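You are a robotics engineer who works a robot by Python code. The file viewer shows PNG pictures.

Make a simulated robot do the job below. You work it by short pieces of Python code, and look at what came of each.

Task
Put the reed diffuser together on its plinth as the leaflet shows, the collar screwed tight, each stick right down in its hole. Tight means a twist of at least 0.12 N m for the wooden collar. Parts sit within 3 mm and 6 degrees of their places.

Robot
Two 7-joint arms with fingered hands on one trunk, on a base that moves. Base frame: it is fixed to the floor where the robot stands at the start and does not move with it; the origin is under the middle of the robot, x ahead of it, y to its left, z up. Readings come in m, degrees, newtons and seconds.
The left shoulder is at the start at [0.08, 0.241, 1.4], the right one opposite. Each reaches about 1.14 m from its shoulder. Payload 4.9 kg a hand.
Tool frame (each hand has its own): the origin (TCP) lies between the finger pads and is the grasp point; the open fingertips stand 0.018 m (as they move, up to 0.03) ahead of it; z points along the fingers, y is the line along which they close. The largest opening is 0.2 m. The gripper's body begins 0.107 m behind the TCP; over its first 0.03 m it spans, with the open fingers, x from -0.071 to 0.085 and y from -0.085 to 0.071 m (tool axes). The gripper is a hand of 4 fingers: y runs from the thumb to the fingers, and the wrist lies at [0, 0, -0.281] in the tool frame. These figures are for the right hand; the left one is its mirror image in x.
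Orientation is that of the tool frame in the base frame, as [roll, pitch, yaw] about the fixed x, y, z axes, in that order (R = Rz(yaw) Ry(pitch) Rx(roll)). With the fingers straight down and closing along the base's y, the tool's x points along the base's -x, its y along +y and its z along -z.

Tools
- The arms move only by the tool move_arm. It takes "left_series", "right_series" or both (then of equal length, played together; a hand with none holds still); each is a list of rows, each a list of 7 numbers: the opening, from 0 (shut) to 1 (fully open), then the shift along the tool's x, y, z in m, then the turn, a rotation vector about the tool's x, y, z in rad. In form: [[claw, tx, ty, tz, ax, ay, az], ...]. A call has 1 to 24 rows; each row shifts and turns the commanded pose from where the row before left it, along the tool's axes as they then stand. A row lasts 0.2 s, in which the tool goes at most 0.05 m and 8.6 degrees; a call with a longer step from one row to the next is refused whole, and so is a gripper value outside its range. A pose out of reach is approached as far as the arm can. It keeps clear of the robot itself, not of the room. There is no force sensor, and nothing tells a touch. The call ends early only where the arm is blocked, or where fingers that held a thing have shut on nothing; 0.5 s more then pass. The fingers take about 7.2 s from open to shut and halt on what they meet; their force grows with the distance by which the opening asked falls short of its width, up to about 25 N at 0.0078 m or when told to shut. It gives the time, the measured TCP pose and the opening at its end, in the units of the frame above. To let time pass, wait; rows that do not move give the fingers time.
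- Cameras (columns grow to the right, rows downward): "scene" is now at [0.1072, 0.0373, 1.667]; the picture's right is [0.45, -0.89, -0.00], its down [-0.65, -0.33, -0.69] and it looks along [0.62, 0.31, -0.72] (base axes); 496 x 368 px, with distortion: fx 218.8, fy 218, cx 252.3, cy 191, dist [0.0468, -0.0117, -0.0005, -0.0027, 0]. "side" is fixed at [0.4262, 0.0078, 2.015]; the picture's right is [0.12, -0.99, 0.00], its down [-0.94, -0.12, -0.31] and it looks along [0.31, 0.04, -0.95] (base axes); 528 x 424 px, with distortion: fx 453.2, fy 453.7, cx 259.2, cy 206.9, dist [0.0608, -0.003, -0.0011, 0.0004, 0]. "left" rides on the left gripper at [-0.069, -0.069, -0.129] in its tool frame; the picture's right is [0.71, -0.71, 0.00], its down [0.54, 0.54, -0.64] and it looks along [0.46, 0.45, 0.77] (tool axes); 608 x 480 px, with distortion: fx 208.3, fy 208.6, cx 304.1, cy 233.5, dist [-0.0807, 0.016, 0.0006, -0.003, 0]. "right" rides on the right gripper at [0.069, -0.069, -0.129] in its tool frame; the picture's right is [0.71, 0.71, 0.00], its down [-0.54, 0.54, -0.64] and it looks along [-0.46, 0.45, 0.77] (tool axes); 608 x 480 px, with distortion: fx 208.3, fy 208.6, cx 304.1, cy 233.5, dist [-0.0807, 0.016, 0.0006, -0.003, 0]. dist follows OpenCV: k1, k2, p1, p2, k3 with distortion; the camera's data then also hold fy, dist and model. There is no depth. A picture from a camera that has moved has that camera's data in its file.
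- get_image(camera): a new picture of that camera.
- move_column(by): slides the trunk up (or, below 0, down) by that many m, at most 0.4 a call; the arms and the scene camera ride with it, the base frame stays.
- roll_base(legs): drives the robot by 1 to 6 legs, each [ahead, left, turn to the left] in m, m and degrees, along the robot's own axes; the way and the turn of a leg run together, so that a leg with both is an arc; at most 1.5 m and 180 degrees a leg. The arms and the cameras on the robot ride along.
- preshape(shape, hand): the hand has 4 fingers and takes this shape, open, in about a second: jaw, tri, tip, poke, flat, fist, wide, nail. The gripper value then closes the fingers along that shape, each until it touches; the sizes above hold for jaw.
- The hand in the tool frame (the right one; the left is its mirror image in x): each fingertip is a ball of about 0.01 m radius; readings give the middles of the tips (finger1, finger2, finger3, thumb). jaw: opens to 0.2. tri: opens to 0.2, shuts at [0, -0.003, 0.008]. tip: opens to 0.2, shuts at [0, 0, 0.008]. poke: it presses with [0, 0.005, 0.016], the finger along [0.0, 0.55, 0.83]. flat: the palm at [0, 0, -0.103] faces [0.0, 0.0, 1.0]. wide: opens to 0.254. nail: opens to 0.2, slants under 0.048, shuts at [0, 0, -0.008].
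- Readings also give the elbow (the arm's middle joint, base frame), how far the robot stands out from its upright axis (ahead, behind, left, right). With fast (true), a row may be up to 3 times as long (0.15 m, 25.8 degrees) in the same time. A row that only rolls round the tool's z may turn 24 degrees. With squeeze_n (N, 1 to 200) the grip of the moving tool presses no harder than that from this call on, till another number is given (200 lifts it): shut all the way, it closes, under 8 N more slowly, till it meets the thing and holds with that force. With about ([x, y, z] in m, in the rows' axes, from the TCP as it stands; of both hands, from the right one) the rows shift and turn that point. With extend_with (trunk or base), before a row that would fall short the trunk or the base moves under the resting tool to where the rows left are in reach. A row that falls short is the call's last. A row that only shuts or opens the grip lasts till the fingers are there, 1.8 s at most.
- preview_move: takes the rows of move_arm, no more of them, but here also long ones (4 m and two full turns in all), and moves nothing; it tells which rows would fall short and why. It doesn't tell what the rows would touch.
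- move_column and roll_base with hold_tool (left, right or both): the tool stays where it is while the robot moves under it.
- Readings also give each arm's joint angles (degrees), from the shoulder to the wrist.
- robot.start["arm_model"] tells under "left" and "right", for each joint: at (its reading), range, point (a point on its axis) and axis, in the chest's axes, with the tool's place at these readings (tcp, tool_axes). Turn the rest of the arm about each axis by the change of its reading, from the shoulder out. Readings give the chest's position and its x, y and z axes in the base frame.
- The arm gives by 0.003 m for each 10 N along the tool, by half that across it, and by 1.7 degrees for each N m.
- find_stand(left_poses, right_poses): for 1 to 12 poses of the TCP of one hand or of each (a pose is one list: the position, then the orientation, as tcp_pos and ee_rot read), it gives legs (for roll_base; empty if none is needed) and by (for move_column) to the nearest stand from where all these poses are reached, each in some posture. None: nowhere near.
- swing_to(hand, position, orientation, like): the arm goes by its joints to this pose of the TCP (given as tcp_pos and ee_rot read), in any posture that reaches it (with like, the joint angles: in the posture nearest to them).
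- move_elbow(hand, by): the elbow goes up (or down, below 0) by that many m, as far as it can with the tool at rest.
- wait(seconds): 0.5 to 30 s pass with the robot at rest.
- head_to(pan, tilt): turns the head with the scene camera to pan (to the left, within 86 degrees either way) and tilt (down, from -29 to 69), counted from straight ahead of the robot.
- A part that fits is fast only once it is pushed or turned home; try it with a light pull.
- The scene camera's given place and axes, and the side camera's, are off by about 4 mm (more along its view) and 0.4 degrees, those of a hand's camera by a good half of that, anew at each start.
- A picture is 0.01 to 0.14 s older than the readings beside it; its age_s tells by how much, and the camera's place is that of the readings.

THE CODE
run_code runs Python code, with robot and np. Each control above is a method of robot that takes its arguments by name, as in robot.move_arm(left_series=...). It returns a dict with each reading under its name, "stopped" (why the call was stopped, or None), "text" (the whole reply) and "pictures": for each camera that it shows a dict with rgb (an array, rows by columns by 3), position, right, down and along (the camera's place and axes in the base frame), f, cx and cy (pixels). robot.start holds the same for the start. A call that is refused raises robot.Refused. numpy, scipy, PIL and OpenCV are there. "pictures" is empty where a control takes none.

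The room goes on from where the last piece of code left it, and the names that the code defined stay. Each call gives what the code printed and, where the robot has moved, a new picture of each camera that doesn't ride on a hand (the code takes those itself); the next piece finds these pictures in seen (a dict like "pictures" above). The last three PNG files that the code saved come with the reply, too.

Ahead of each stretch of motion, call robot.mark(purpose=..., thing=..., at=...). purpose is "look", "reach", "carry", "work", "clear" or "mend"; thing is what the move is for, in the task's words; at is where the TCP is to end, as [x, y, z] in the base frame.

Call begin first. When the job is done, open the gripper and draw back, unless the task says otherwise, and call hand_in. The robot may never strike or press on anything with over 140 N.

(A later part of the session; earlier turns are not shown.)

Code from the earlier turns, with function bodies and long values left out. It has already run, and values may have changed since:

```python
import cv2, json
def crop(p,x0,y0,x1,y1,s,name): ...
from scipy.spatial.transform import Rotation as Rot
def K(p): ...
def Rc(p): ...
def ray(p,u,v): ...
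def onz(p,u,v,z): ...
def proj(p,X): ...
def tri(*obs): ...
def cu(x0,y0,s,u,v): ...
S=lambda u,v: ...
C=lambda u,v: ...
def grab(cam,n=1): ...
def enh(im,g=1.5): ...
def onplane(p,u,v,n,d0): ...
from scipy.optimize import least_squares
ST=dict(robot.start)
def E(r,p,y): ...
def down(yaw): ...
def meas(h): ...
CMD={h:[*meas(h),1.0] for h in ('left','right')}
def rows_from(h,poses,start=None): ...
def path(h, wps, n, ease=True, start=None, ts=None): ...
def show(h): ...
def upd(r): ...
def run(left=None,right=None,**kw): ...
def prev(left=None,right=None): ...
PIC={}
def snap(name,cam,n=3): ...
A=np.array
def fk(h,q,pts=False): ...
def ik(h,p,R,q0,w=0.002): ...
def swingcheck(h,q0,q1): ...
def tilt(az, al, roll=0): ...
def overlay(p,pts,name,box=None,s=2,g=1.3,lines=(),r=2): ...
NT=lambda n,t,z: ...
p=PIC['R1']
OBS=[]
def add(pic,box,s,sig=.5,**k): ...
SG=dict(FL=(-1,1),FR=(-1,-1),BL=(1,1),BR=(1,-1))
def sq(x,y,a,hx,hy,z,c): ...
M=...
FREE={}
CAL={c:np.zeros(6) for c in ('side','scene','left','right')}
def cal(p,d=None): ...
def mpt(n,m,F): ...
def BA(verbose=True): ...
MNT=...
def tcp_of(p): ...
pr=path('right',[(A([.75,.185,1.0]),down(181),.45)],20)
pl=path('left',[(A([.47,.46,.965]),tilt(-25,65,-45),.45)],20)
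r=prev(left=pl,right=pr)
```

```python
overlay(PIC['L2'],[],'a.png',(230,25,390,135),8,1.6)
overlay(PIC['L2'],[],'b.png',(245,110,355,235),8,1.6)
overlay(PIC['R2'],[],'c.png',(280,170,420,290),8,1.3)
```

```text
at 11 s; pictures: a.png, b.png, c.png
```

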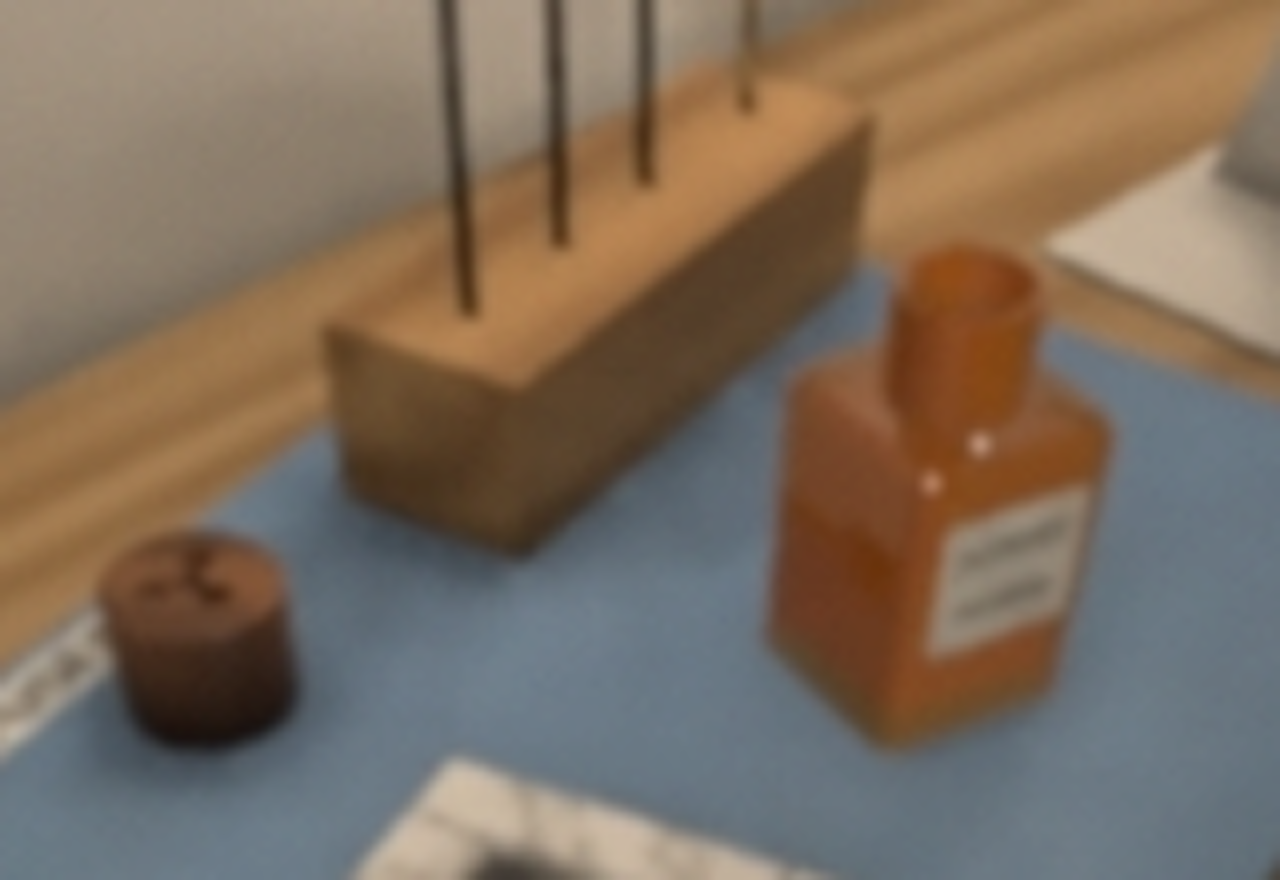

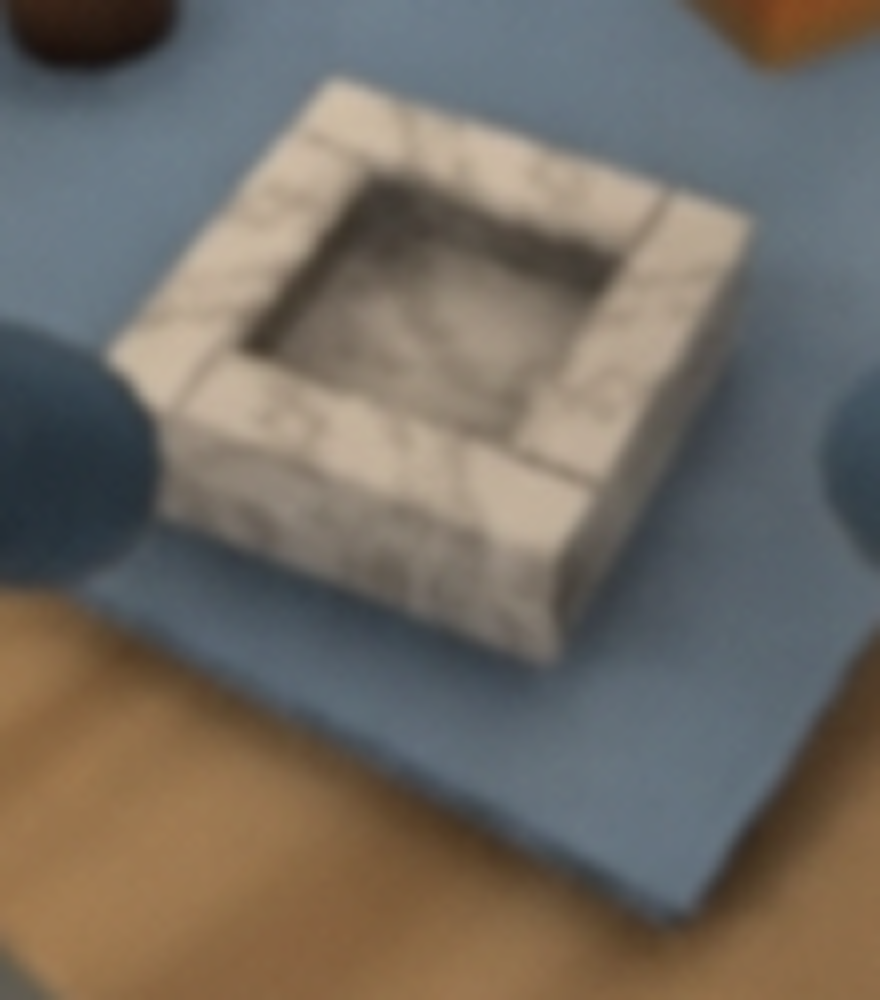

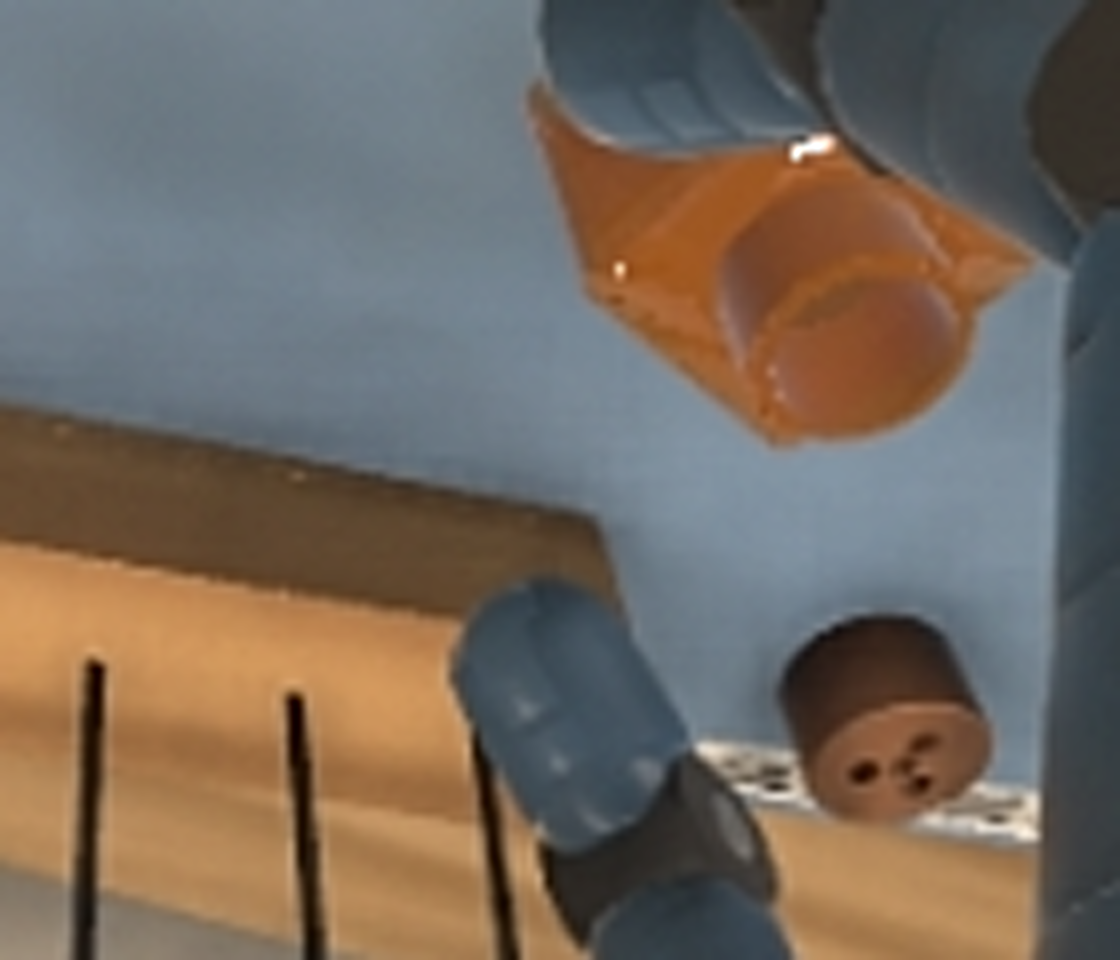

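```python
overlay(snap('S2b','side'),[],'a.png',(150,205,195,250),20,1.5)
overlay(PIC['R2'],[],'b.png',(455,140,555,245),8,1.3)
overlay(PIC['C2'],[],'c.png',(250,185,430,320),7,1.5)
```

```text
at 11 s; pictures: a.png, b.png, c.png
```

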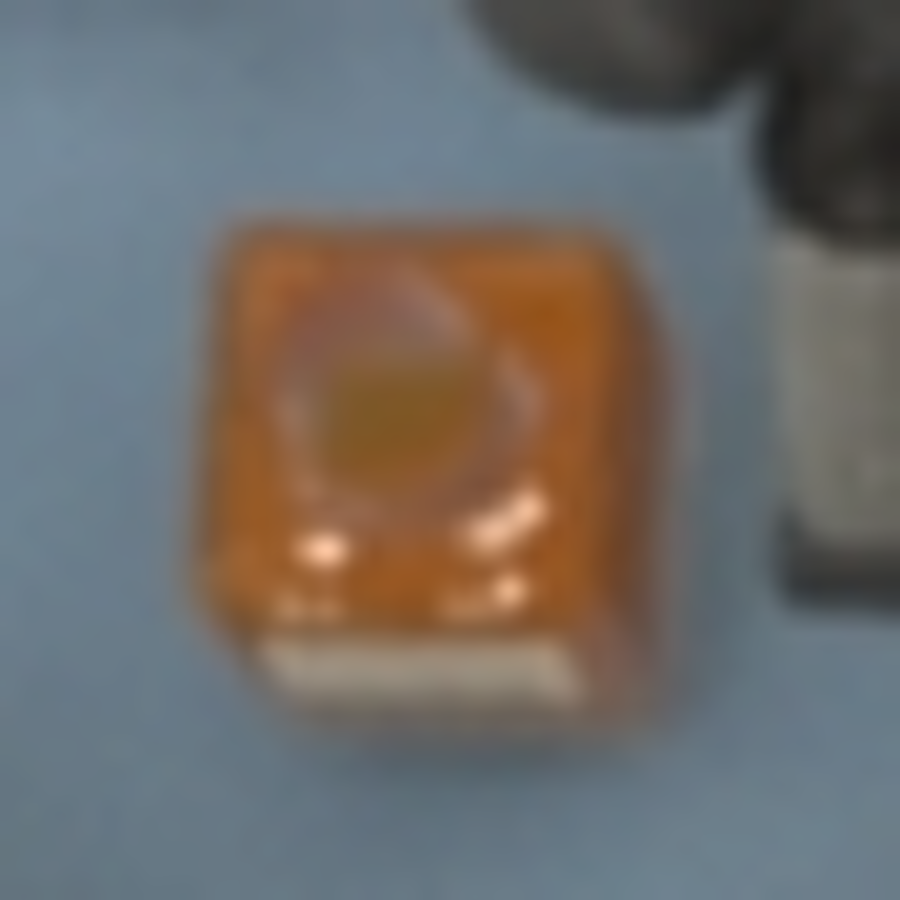

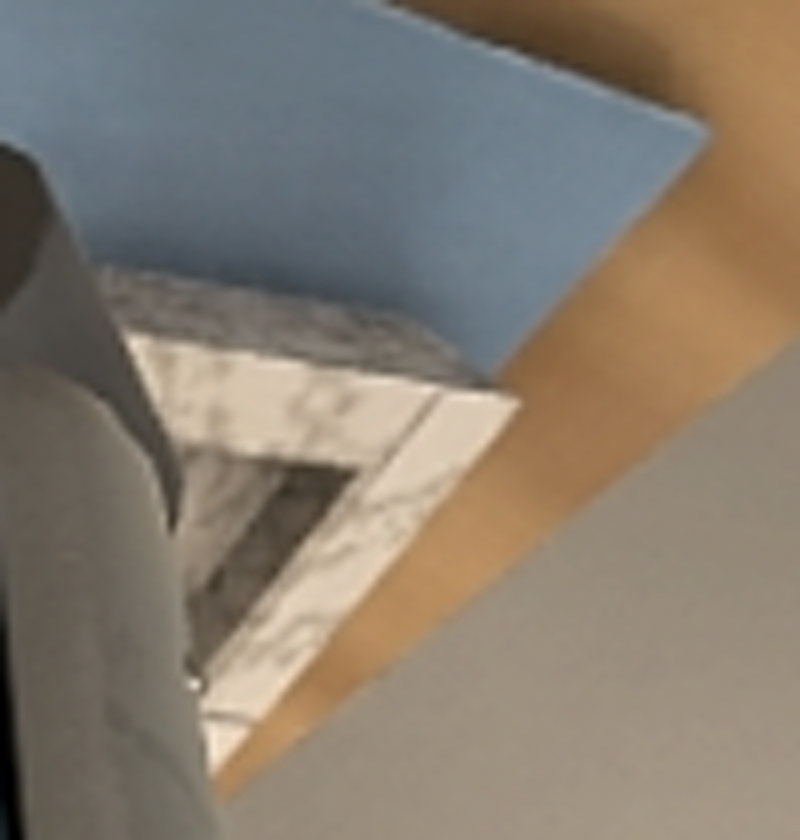

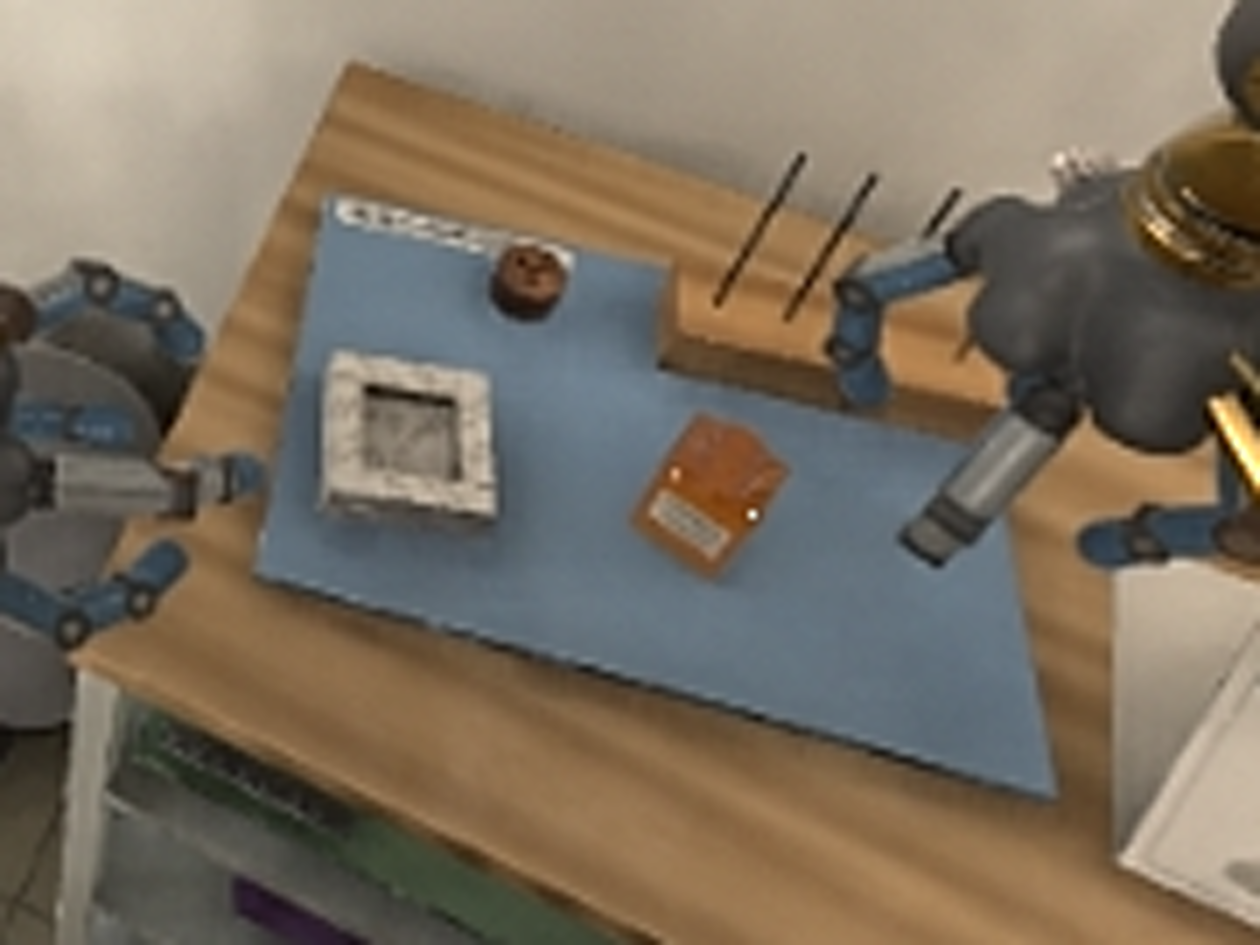

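```python
OBS[:]=[o for o in OBS if o[1][:2] not in('bn','bt','bb')]
add('L2',(230,25),8,r1b=(468,316),r2b=(560,246),r3b=(647,185),flb=(747,110),col=(194,584),bn=(972,287))
add('L2',(230,25),8,1.,bbBL=(765,638),bbFL=(890,755),bbFR=(1053,690),btBL=(785,375),btFR=(1118,420),btFL=(920,485))
add('L2',(245,110),8,ptBR=(333,72),ptFR=(757,217),ptFL=(553,555),ptBL=(103,357),pkBR=(373,170),pkFR=(625,257),pkFL=(510,447),pkBL=(238,348),pbFL=(552,666),matFL=(683,920))
add('L2',(0,0),2,.7,matFR=(838,174),tabFL=(668,624),tabBL=(283,252),tabFR=(1090,80),leafBL=(859,175))
add('R2',(280,170),8,col=(900,763),r3b=(95,663),r2b=(295,696),bn=(863,347))
add('R2',(280,170),8,1.,bbBR=(525,88),btBR=(585,290),btBL=(778,450),btFL=(1040,265))
add('R2',(455,140),8,matFL=(712,131),ptFL=(522,399),pkFL=(363,468),pbFL=(400,315))
add('R2',(0,0),2,.7,matFR=(510,120),matBR=(482,496),leafBL=(463,54),tabBL=(790,615),r3t=(576,685))
add('S2b',(150,205),20,.8,btBL=(220,215),btBR=(625,228),btFL=(188,595),btFR=(595,612),bn=(378,365),bbFR=(655,740))
add('C2',(250,185),7,.6,matBL=(326,196),matFL=(254,572),matFR=(1057,795),tabBL=(351,60),tabFL=(70,655),ptBL=(330,350),ptBR=(490,373),ptFR=(498,516),ptFL=(322,487),col=(531,270),r1b=(718,305),r2b=(790,320),r1t=(803,155),r2t=(874,174),r3t=(957,190),leafBL=(1118,862))
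M.update(bx=.7,by=.27,ba=5)
BA()
```

```text
{'mx': 0.7227, 'my': 0.315, 'ma': 32.6123, 'mhx': 0.1383, 'mhy': 0.1981, 'mz': 0.8605, 'px': 0.6152, 'py': 0.3996, 'pa': 39.4623, 'ph': 0.0445, 'pk': 0.0261, 'pz': 0.891, 'pf': 0.8794, 'bx': 0.7051, 'by': 0.2693, 'ba': 4.9273, 'bh': 0.0243, 'bz': 0.9215, 'bnz': 0.9417}
{'r2b': array([0.8338, 0.2988, 0.9022]), 'flb': array([0.8836, 0.2211, 0.9016]), 'tabBL': array([0.8507, 0.6336, 0.8459]), 'r3b': array([0.8553, 0.2652, 0.9019]), 'tabFR': array([ 0.7834, -0.4918,  0.8409]), 'leafTR': array([ 1.0096, -0.2927,  1.1077]), 'col': array([0.761 , 0.4207, 0.8884]), 'tabFL': array([0.3988, 0.4512, 0.8399]), 'r3t': array([0.8557, 0.268 , 1.0361]), 'r2t': array([0.8356, 0.3015, 1.034 ]), 'leafBL': array([0.7103, 0.0399, 0.8518]), 'r1t': array([0.8186, 0.3327, 1.035 ]), 'r1b': array([0.8131, 0.3324, 0.9018]), 'flt': array([0.8912, 0.2232, 1.0569]), 'leafBR': array([ 0.8665, -0.3488,  0.8537]), 'leafTL': array([0.8508, 0.0961, 1.1097])}
side [-1.9611 -0.0053  2.3397] [-0.0421 -0.0498 -0.3472]
scene [ 3.5931 -1.1372 -3.7305] [ 0.2366  0.2812 -0.299 ]
left [0.0037 1.9069 0.236 ] [-0.1469  0.0823  0.0061]
right [ 0.0605 -1.1421 -1.6174] [ 0.0264  0.041  -0.2798]
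rms 0.8296220751807831 [('C2', 'ptFL', array([1.4, 0.3])), ('L2', 'ptBR', array([0.1, 1.2])), ('L2', 'ptBL', array([-1.1,  3.4])), ('L2', 'matFL', array([-0. , -1.1])), ('L2', 'matFR', array([ 0.6, -1.5])), ('R1', 'pkFR', array([1.7, 0.8])), ('left0', 'matFL', array([-1.8, -0. ])), ('scene0', 'ptBL', array([0.1, 1.4]))]
at 11 s; pictures: none, as the robot has not moved
```

```python
B=A([M['bx'],M['by'],0]);Z=A([0,0,1.])
robot.mark(purpose='reach',thing='bottle',at=list(B+.912*Z))
run(right=path('right',[(B+A([.003,-.006,.982]),down(184.9),.43),(B+.95*Z,None,.41),(B+.912*Z,None,.36)],10))
overlay(snap('R3','right'),[],'a.png',(150,60,460,330),4,g=1.2);overlay(snap('L3','left'),[],'b.png',(230,0,450,200),5,g=1.5)
print(tcp_of(PIC['R3'])[0])
```

```text
right t 13.2 pos [0.705  0.2687 0.9139] rot [179.8, 0.0, -175.2] gap 0.0718 err mm [-0.0706 -0.6236  1.9   ] deg [ 0.2   0.02 -0.1 ] 
  q [40.2, 67.6, -96.8, 101.8, 66.5, -88.0, -9.8] elbow [0.6286, -0.1417, 1.223] chest [0.0647, 0.1471, 1.3985] 
  tips [[0.0462, -0.0001, 0.0079], [-0.0001, 0.0449, 0.0082], [-0.0457, -0.0008, 0.008], [-0.0004, -0.0449, 0.0088]]
[0.7053 0.2684 0.9125]
at 13 s; pictures: scene, side, a.png, b.png
```

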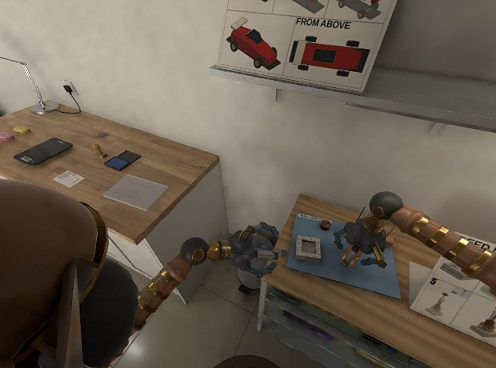

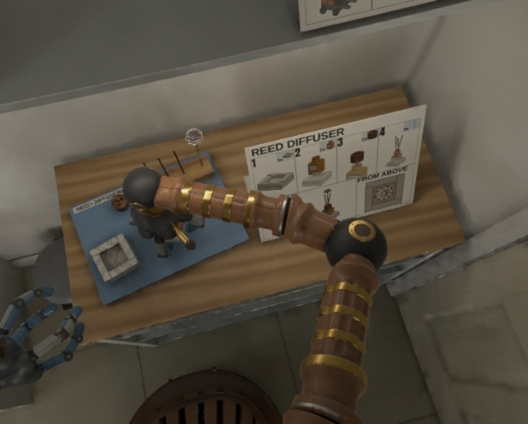

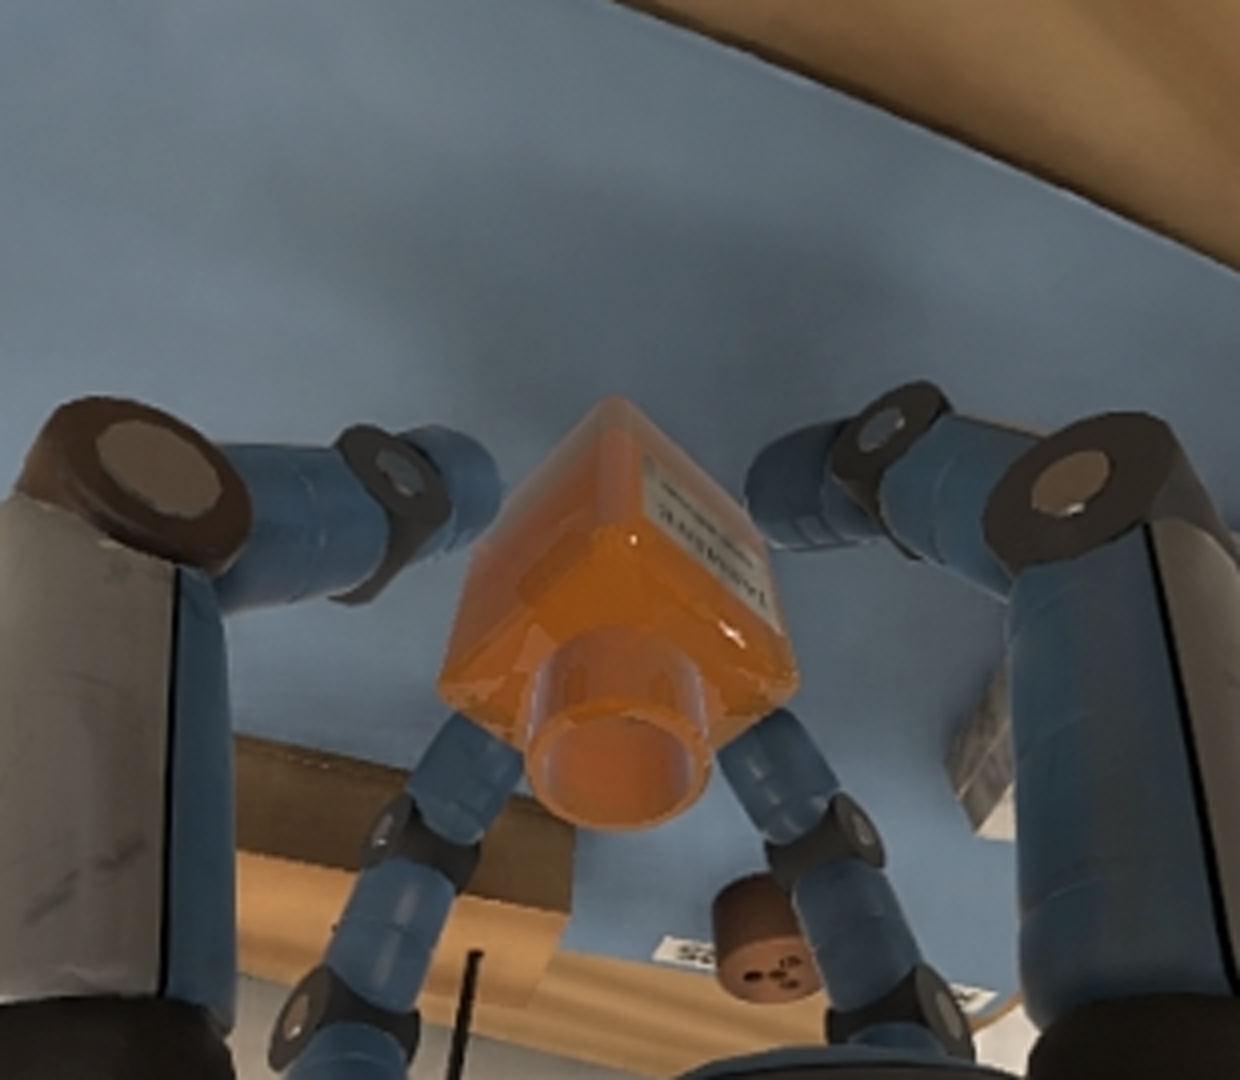

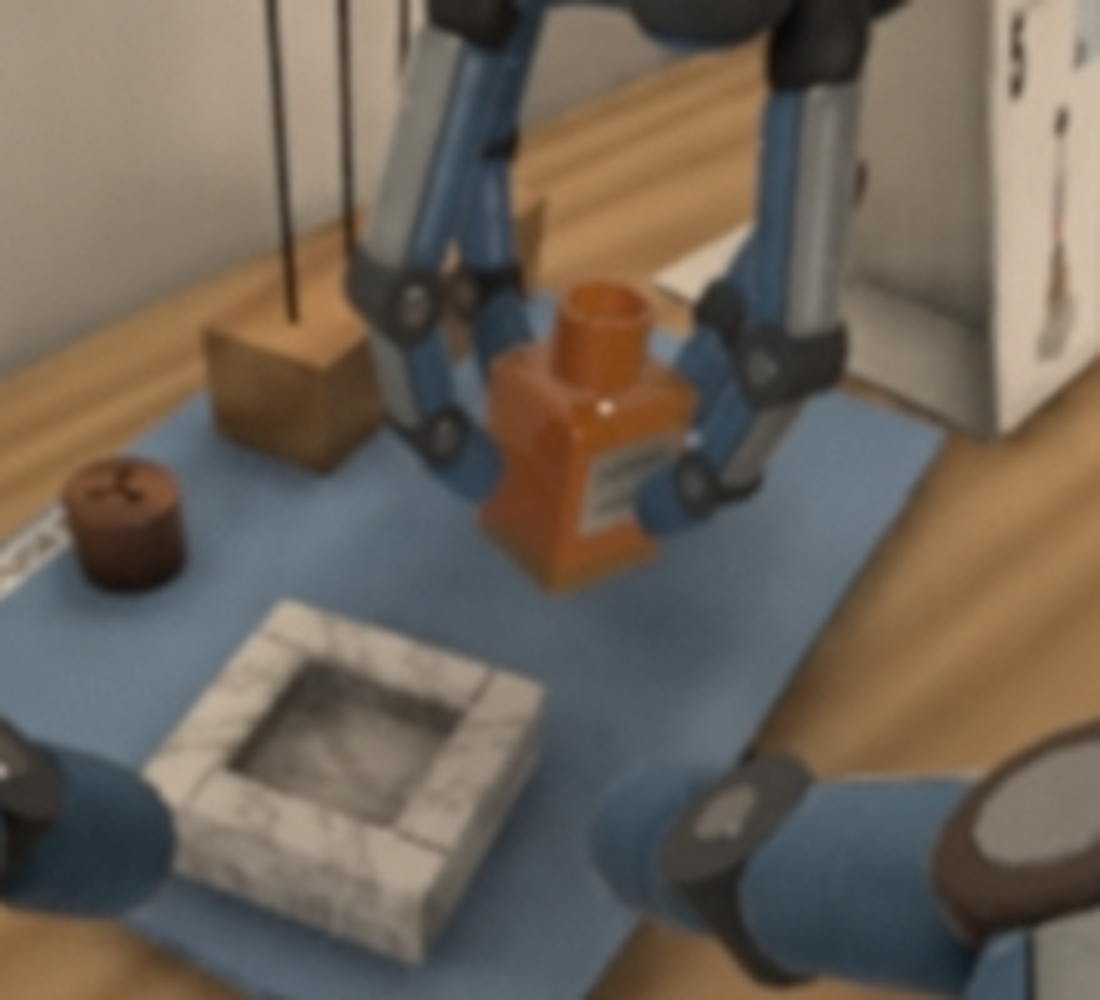

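```python
def grip(h,g,n=1,**kw):
    return run(**{h:[(CMD[h][0],CMD[h][1],g)]*n},**kw)
grip('right',0,1,squeeze_n=15)
snap('R4','right')
gap=ST['right_finger_gap']
if .043<gap<.054:
    PL=A([M['px'],M['py'],0])
    robot.mark(purpose='carry',thing='bottle',at=list(PL+.931*Z))
    run(right=path('right',[(B+A([-.004,.006,.955]),down(187),0),(PL+A([.005,-.007,.965]),down(218),0),(PL+.949*Z,down(219.5),0)],14))
    overlay(snap('R5','right'),[],'a.png',(190,100,420,300),5,g=1.2);overlay(snap('L5','left'),[],'b.png',(220,40,380,210),6,g=1.5)
    print(tcp_of(PIC['R5'])[0])
```

```text
right t 14.7 pos [0.7052 0.2684 0.9138] rot [179.9, 0.1, -175.2] gap 0.0484 err mm [ 0.1294 -0.9236  1.8   ] deg [ 0.11 -0.09 -0.1 ] 
  q [40.2, 67.6, -96.9, 101.9, 66.4, -88.0, -9.8] elbow [0.6268, -0.1438, 1.2249] chest [0.0649, 0.1471, 1.3984] 
  tips [[0.0334, -0.0006, 0.008], [0.0, 0.032, 0.008], [-0.0326, -0.0005, 0.0081], [-0.0001, -0.0333, 0.0073]]
right t 18.7 pos [0.6156 0.3988 0.9503] rot [-179.9, 0.1, -140.5] gap 0.0488 err mm [ 0.4485 -0.8217  1.3   ] deg [-0.01 -0.14 -0.  ] 
  q [22.8, 71.4, -94.7, 100.4, 70.6, -88.9, -29.3] elbow [0.6497, -0.0173, 1.2537] chest [0.0655, 0.1476, 1.4006] 
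  tips [[0.0321, -0.0003, 0.0082], [0.0, 0.032, 0.008], [-0.0326, -0.0005, 0.0081], [-0.0001, -0.0333, 0.0073]]
[0.6166 0.3986 0.9502]
at 19 s; pictures: scene, side, a.png, b.png
```

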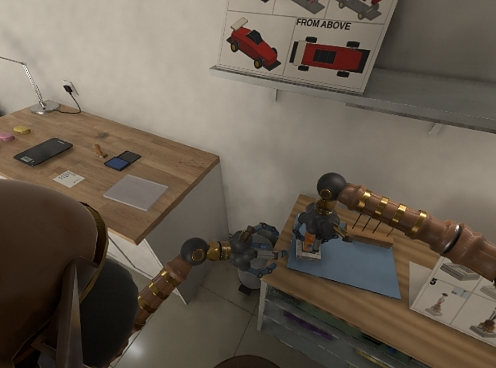

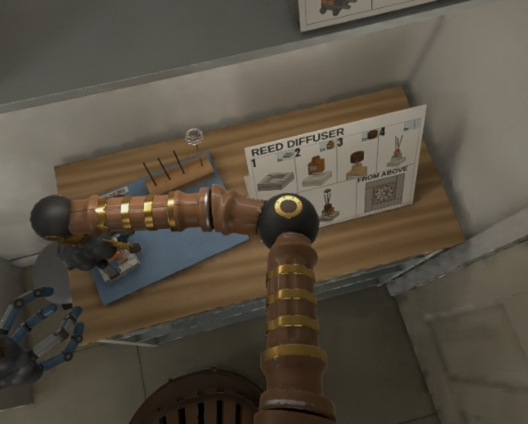

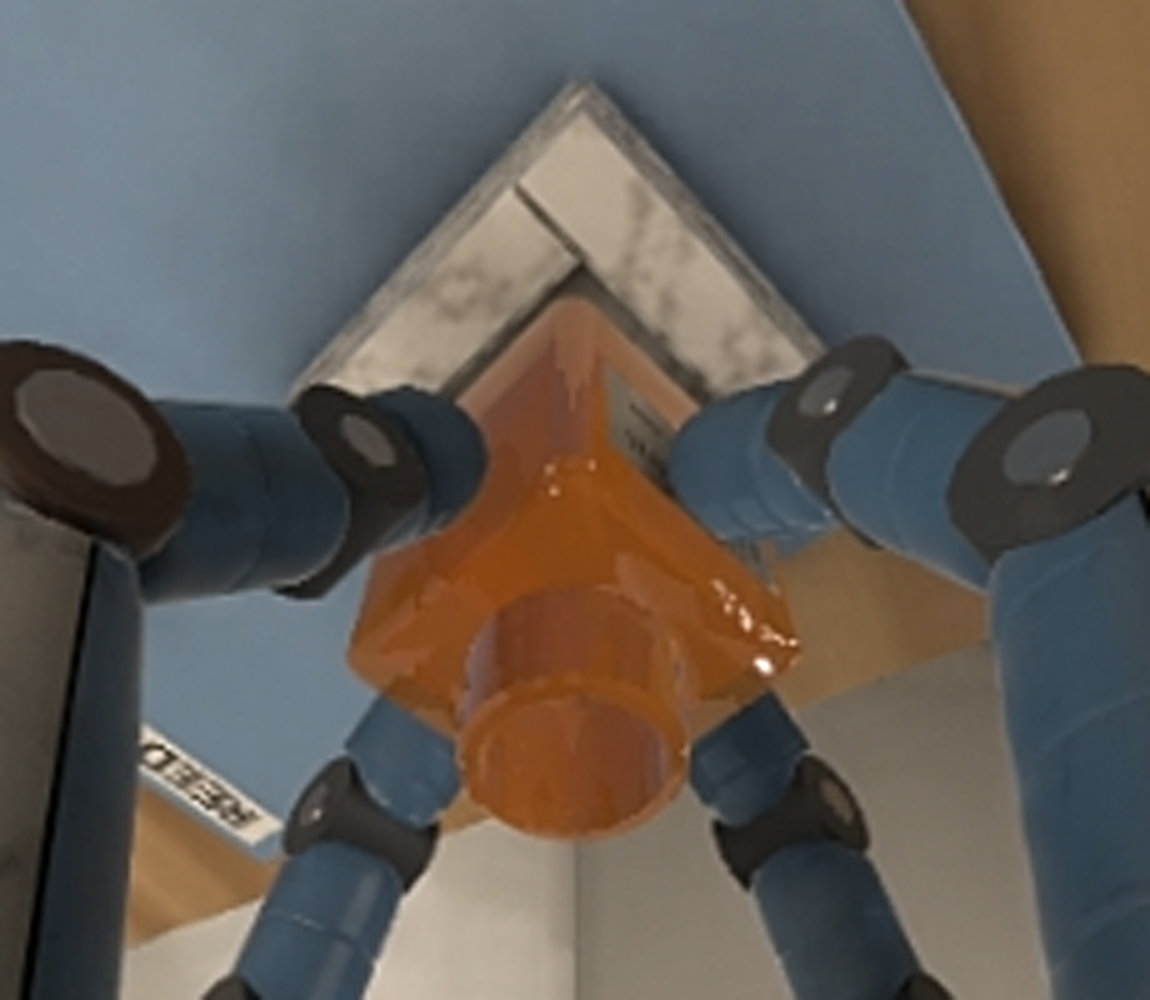

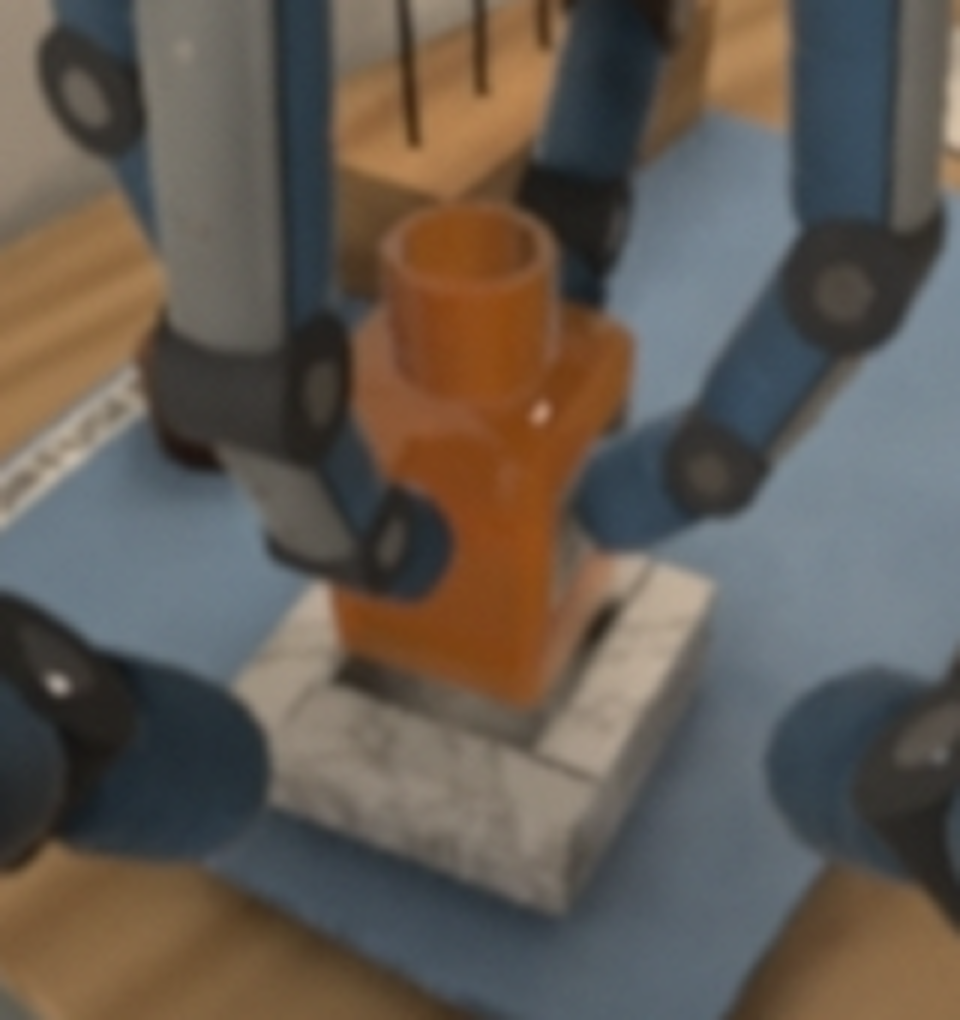

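```python
Rp=Rot.from_euler('z',M['pa'],degrees=True)
def inpl(X): return Rp.inv().apply(X-PL)*1e3
r5=cal(PIC['R5']);l5=cal(PIC['L5'])
f=lambda u,v,z:inpl(onz(r5,*cu(190,100,5,u,v),z))
g=lambda u,v,z:inpl(onz(l5,*cu(220,40,6,u,v),z))
print('R outer',f(584,110,.891),f(325,383,.891),f(810,365,.891),'pocket',f(580,266,.891),f(440,391,.891),f(705,390,.891))
print('R bottle',f(555,302,.899),f(457,400,.899),f(590,302,.899),f(695,403,.899))
print('L pocket',g(330,677,.891),g(535,750,.891),g(622,607,.891))
print('L bottle',g(345,652,.899),g(515,708,.899),g(545,700,.899),g(610,585,.899))
X,e=tri((r5,*cu(190,100,5,574,757)),(l5,*cu(220,40,6,469,247)));print(inpl(X),e, inpl(tcp_of(PIC['R5'])[0]))
print(f(457,760,X[2]),f(690,760,X[2]),f(574,677,X[2]),f(574,838,X[2]))
```

```text
R outer [-44.6206 -44.6148 891.    ] [ 25.1398 -45.1151 891.    ] [-44.2178  17.7671 891.    ] pocket [-25.8145 -26.4736 891.    ] [ 10.5928 -28.2414 891.    ] [-26.3172   7.6704 891.    ]
R bottle [-20.0669 -26.9444 899.    ] [  6.2985 -26.6607 899.    ] [-24.4708 -22.6253 899.    ] [-25.1104   4.9911 899.    ]
L pocket [ 26.1274  24.2258 891.    ] [-27.1889  23.9288 891.    ] [-26.7897 -27.725  891.    ]
L bottle [ 21.9214  22.6527 899.    ] [-20.9108  21.4579 899.    ] [-25.9411  16.2939 899.    ] [-24.2723 -24.6457 899.    ]
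[ -0.4528  -2.4554 981.3485] [0.0006, 0.0006] [  0.5176  -1.7235 950.223 ]
[ 10.3789 -13.2197 981.3485] [-11.7625   8.5109 981.3485] [-10.8985 -12.6215 981.3485] [ 10.2526   8.8389 981.3485]
at 19 s; pictures: none, as the robot has not moved
```

```python
c=CMD['right'][0]+Rp.apply([0,.0014,0])
run(right=path('right',[(c-.004*Z,None,0),(c-.0225*Z,None,0)],8))
overlay(snap('R6','right'),[],'a.png',(190,100,420,300),5,g=1.2);overlay(snap('L6','left'),[],'b.png',(220,40,380,210),6,g=1.5)
print(inpl(tcp_of(PIC['R6'])[0]),inpl(CMD['right'][0]))
```

```text
right t 20.6 pos [0.6155 0.3998 0.9284] rot [-179.9, 0.0, -140.6] gap 0.049 err mm [ 1.2382 -0.9025  1.9   ] deg [-0.08 -0.06 -0.1 ] 
  q [22.5, 69.9, -95.8, 99.0, 69.0, -87.7, -29.8] elbow [0.6419, -0.0131, 1.2442] chest [0.0653, 0.1473, 1.4006] 
  tips [[0.0321, -0.0003, 0.0082], [0.0002, 0.0317, 0.0063], [-0.0328, -0.0009, 0.0077], [-0.0001, -0.0333, 0.0073]]
[  1.0781   0.4483 928.4691] [  0.    1.4 926.5]
at 21 s; pictures: scene, side, a.png, b.png
```

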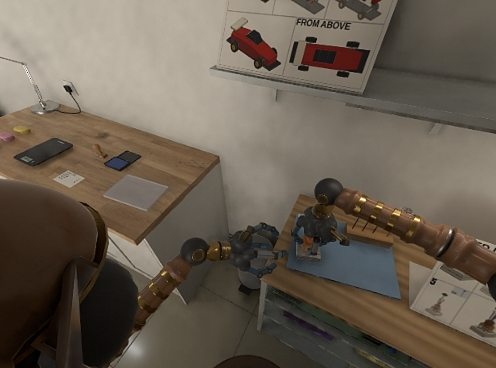

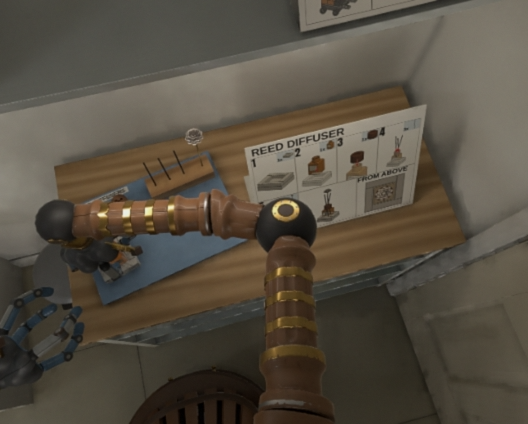

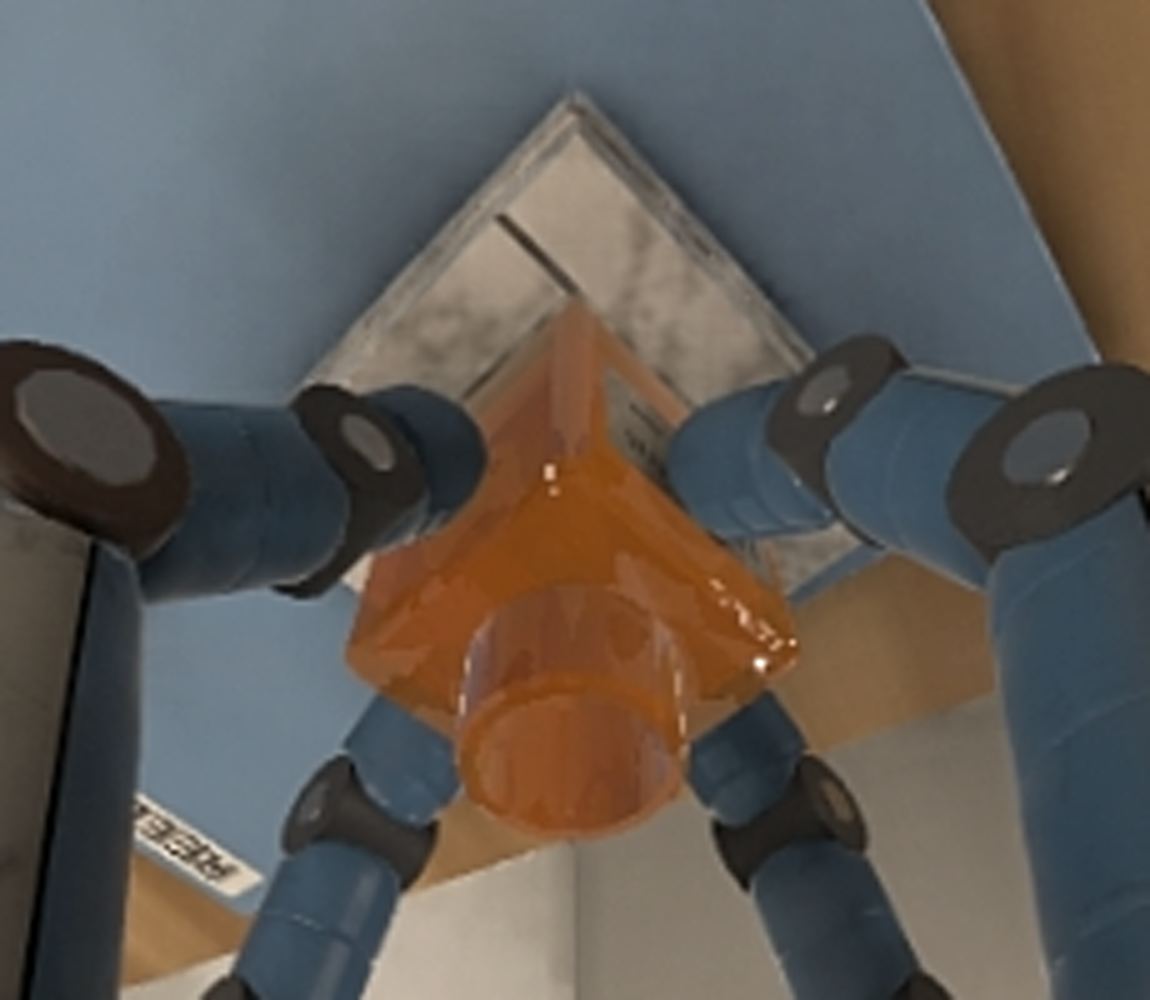

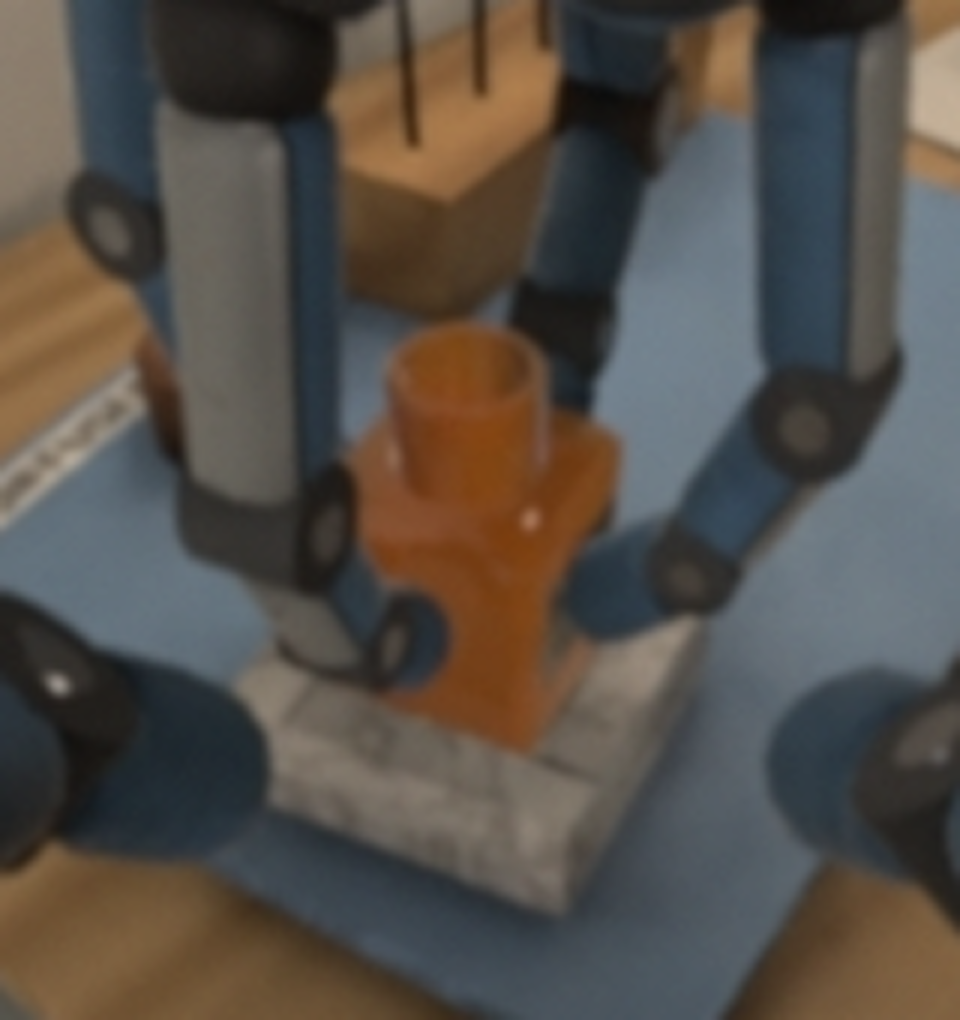

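```python
c=CMD['right'][0]+Rp.apply([-.0002,-.0005,-.0035])
robot.mark(purpose='work',thing='bottle',at=list(c))
run(right=path('right',[(c,None,0)],3))
overlay(snap('R7','right'),[],'a.png',(190,100,420,300),4,g=1.2);overlay(snap('L7','left'),[],'b.png',(220,40,380,210),6,g=1.5)
print(inpl(tcp_of(PIC['R7'])[0]),inpl(CMD['right'][0]))
def shift(a,b,box):
    x0,y0,x1,y1=box
    ga=cv2.cvtColor(PIC[a]['rgb'],cv2.COLOR_RGB2GRAY).astype(np.float32);gb=cv2.cvtColor(PIC[b]['rgb'],cv2.COLOR_RGB2GRAY).astype(np.float32)
    W=np.float32([[1,0,x0],[0,1,y0]]);cc,W=cv2.findTransformECC(ga[y0:y1,x0:x1],gb,W,cv2.MOTION_TRANSLATION,(3,100,1e-6),None,1);return round(cc,3),W[:,2]-[x0,y0]
print('neck',shift('L6','L7',(284,92,312,120)),'plinth',shift('L5','L7',(275,165,330,195)))
```

```text
right t 21.3 pos [0.6154 0.3999 0.9279] rot [-179.8, 0.1, -140.4] gap 0.0491 err mm [ 0.9749 -0.2894  4.9   ] deg [-0.09 -0.2   0.1 ] 
  q [22.5, 69.8, -95.9, 99.0, 68.7, -87.6, -29.8] elbow [0.6421, -0.0123, 1.2415] chest [0.0637, 0.1461, 1.4018] 
  tips [[0.0317, -0.0004, 0.0065], [0.0002, 0.0317, 0.0063], [-0.0328, -0.0009, 0.0077], [-0.0001, -0.0333, 0.0073]]
[  0.9753   1.1205 928.0878] [ -0.2   0.9 923. ]
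neck (0.995, array([-0.0859,  0.2561])) plinth (0.957, array([-0.0337,  0.451 ]))
at 21 s; pictures: scene, side, a.png, b.png
```

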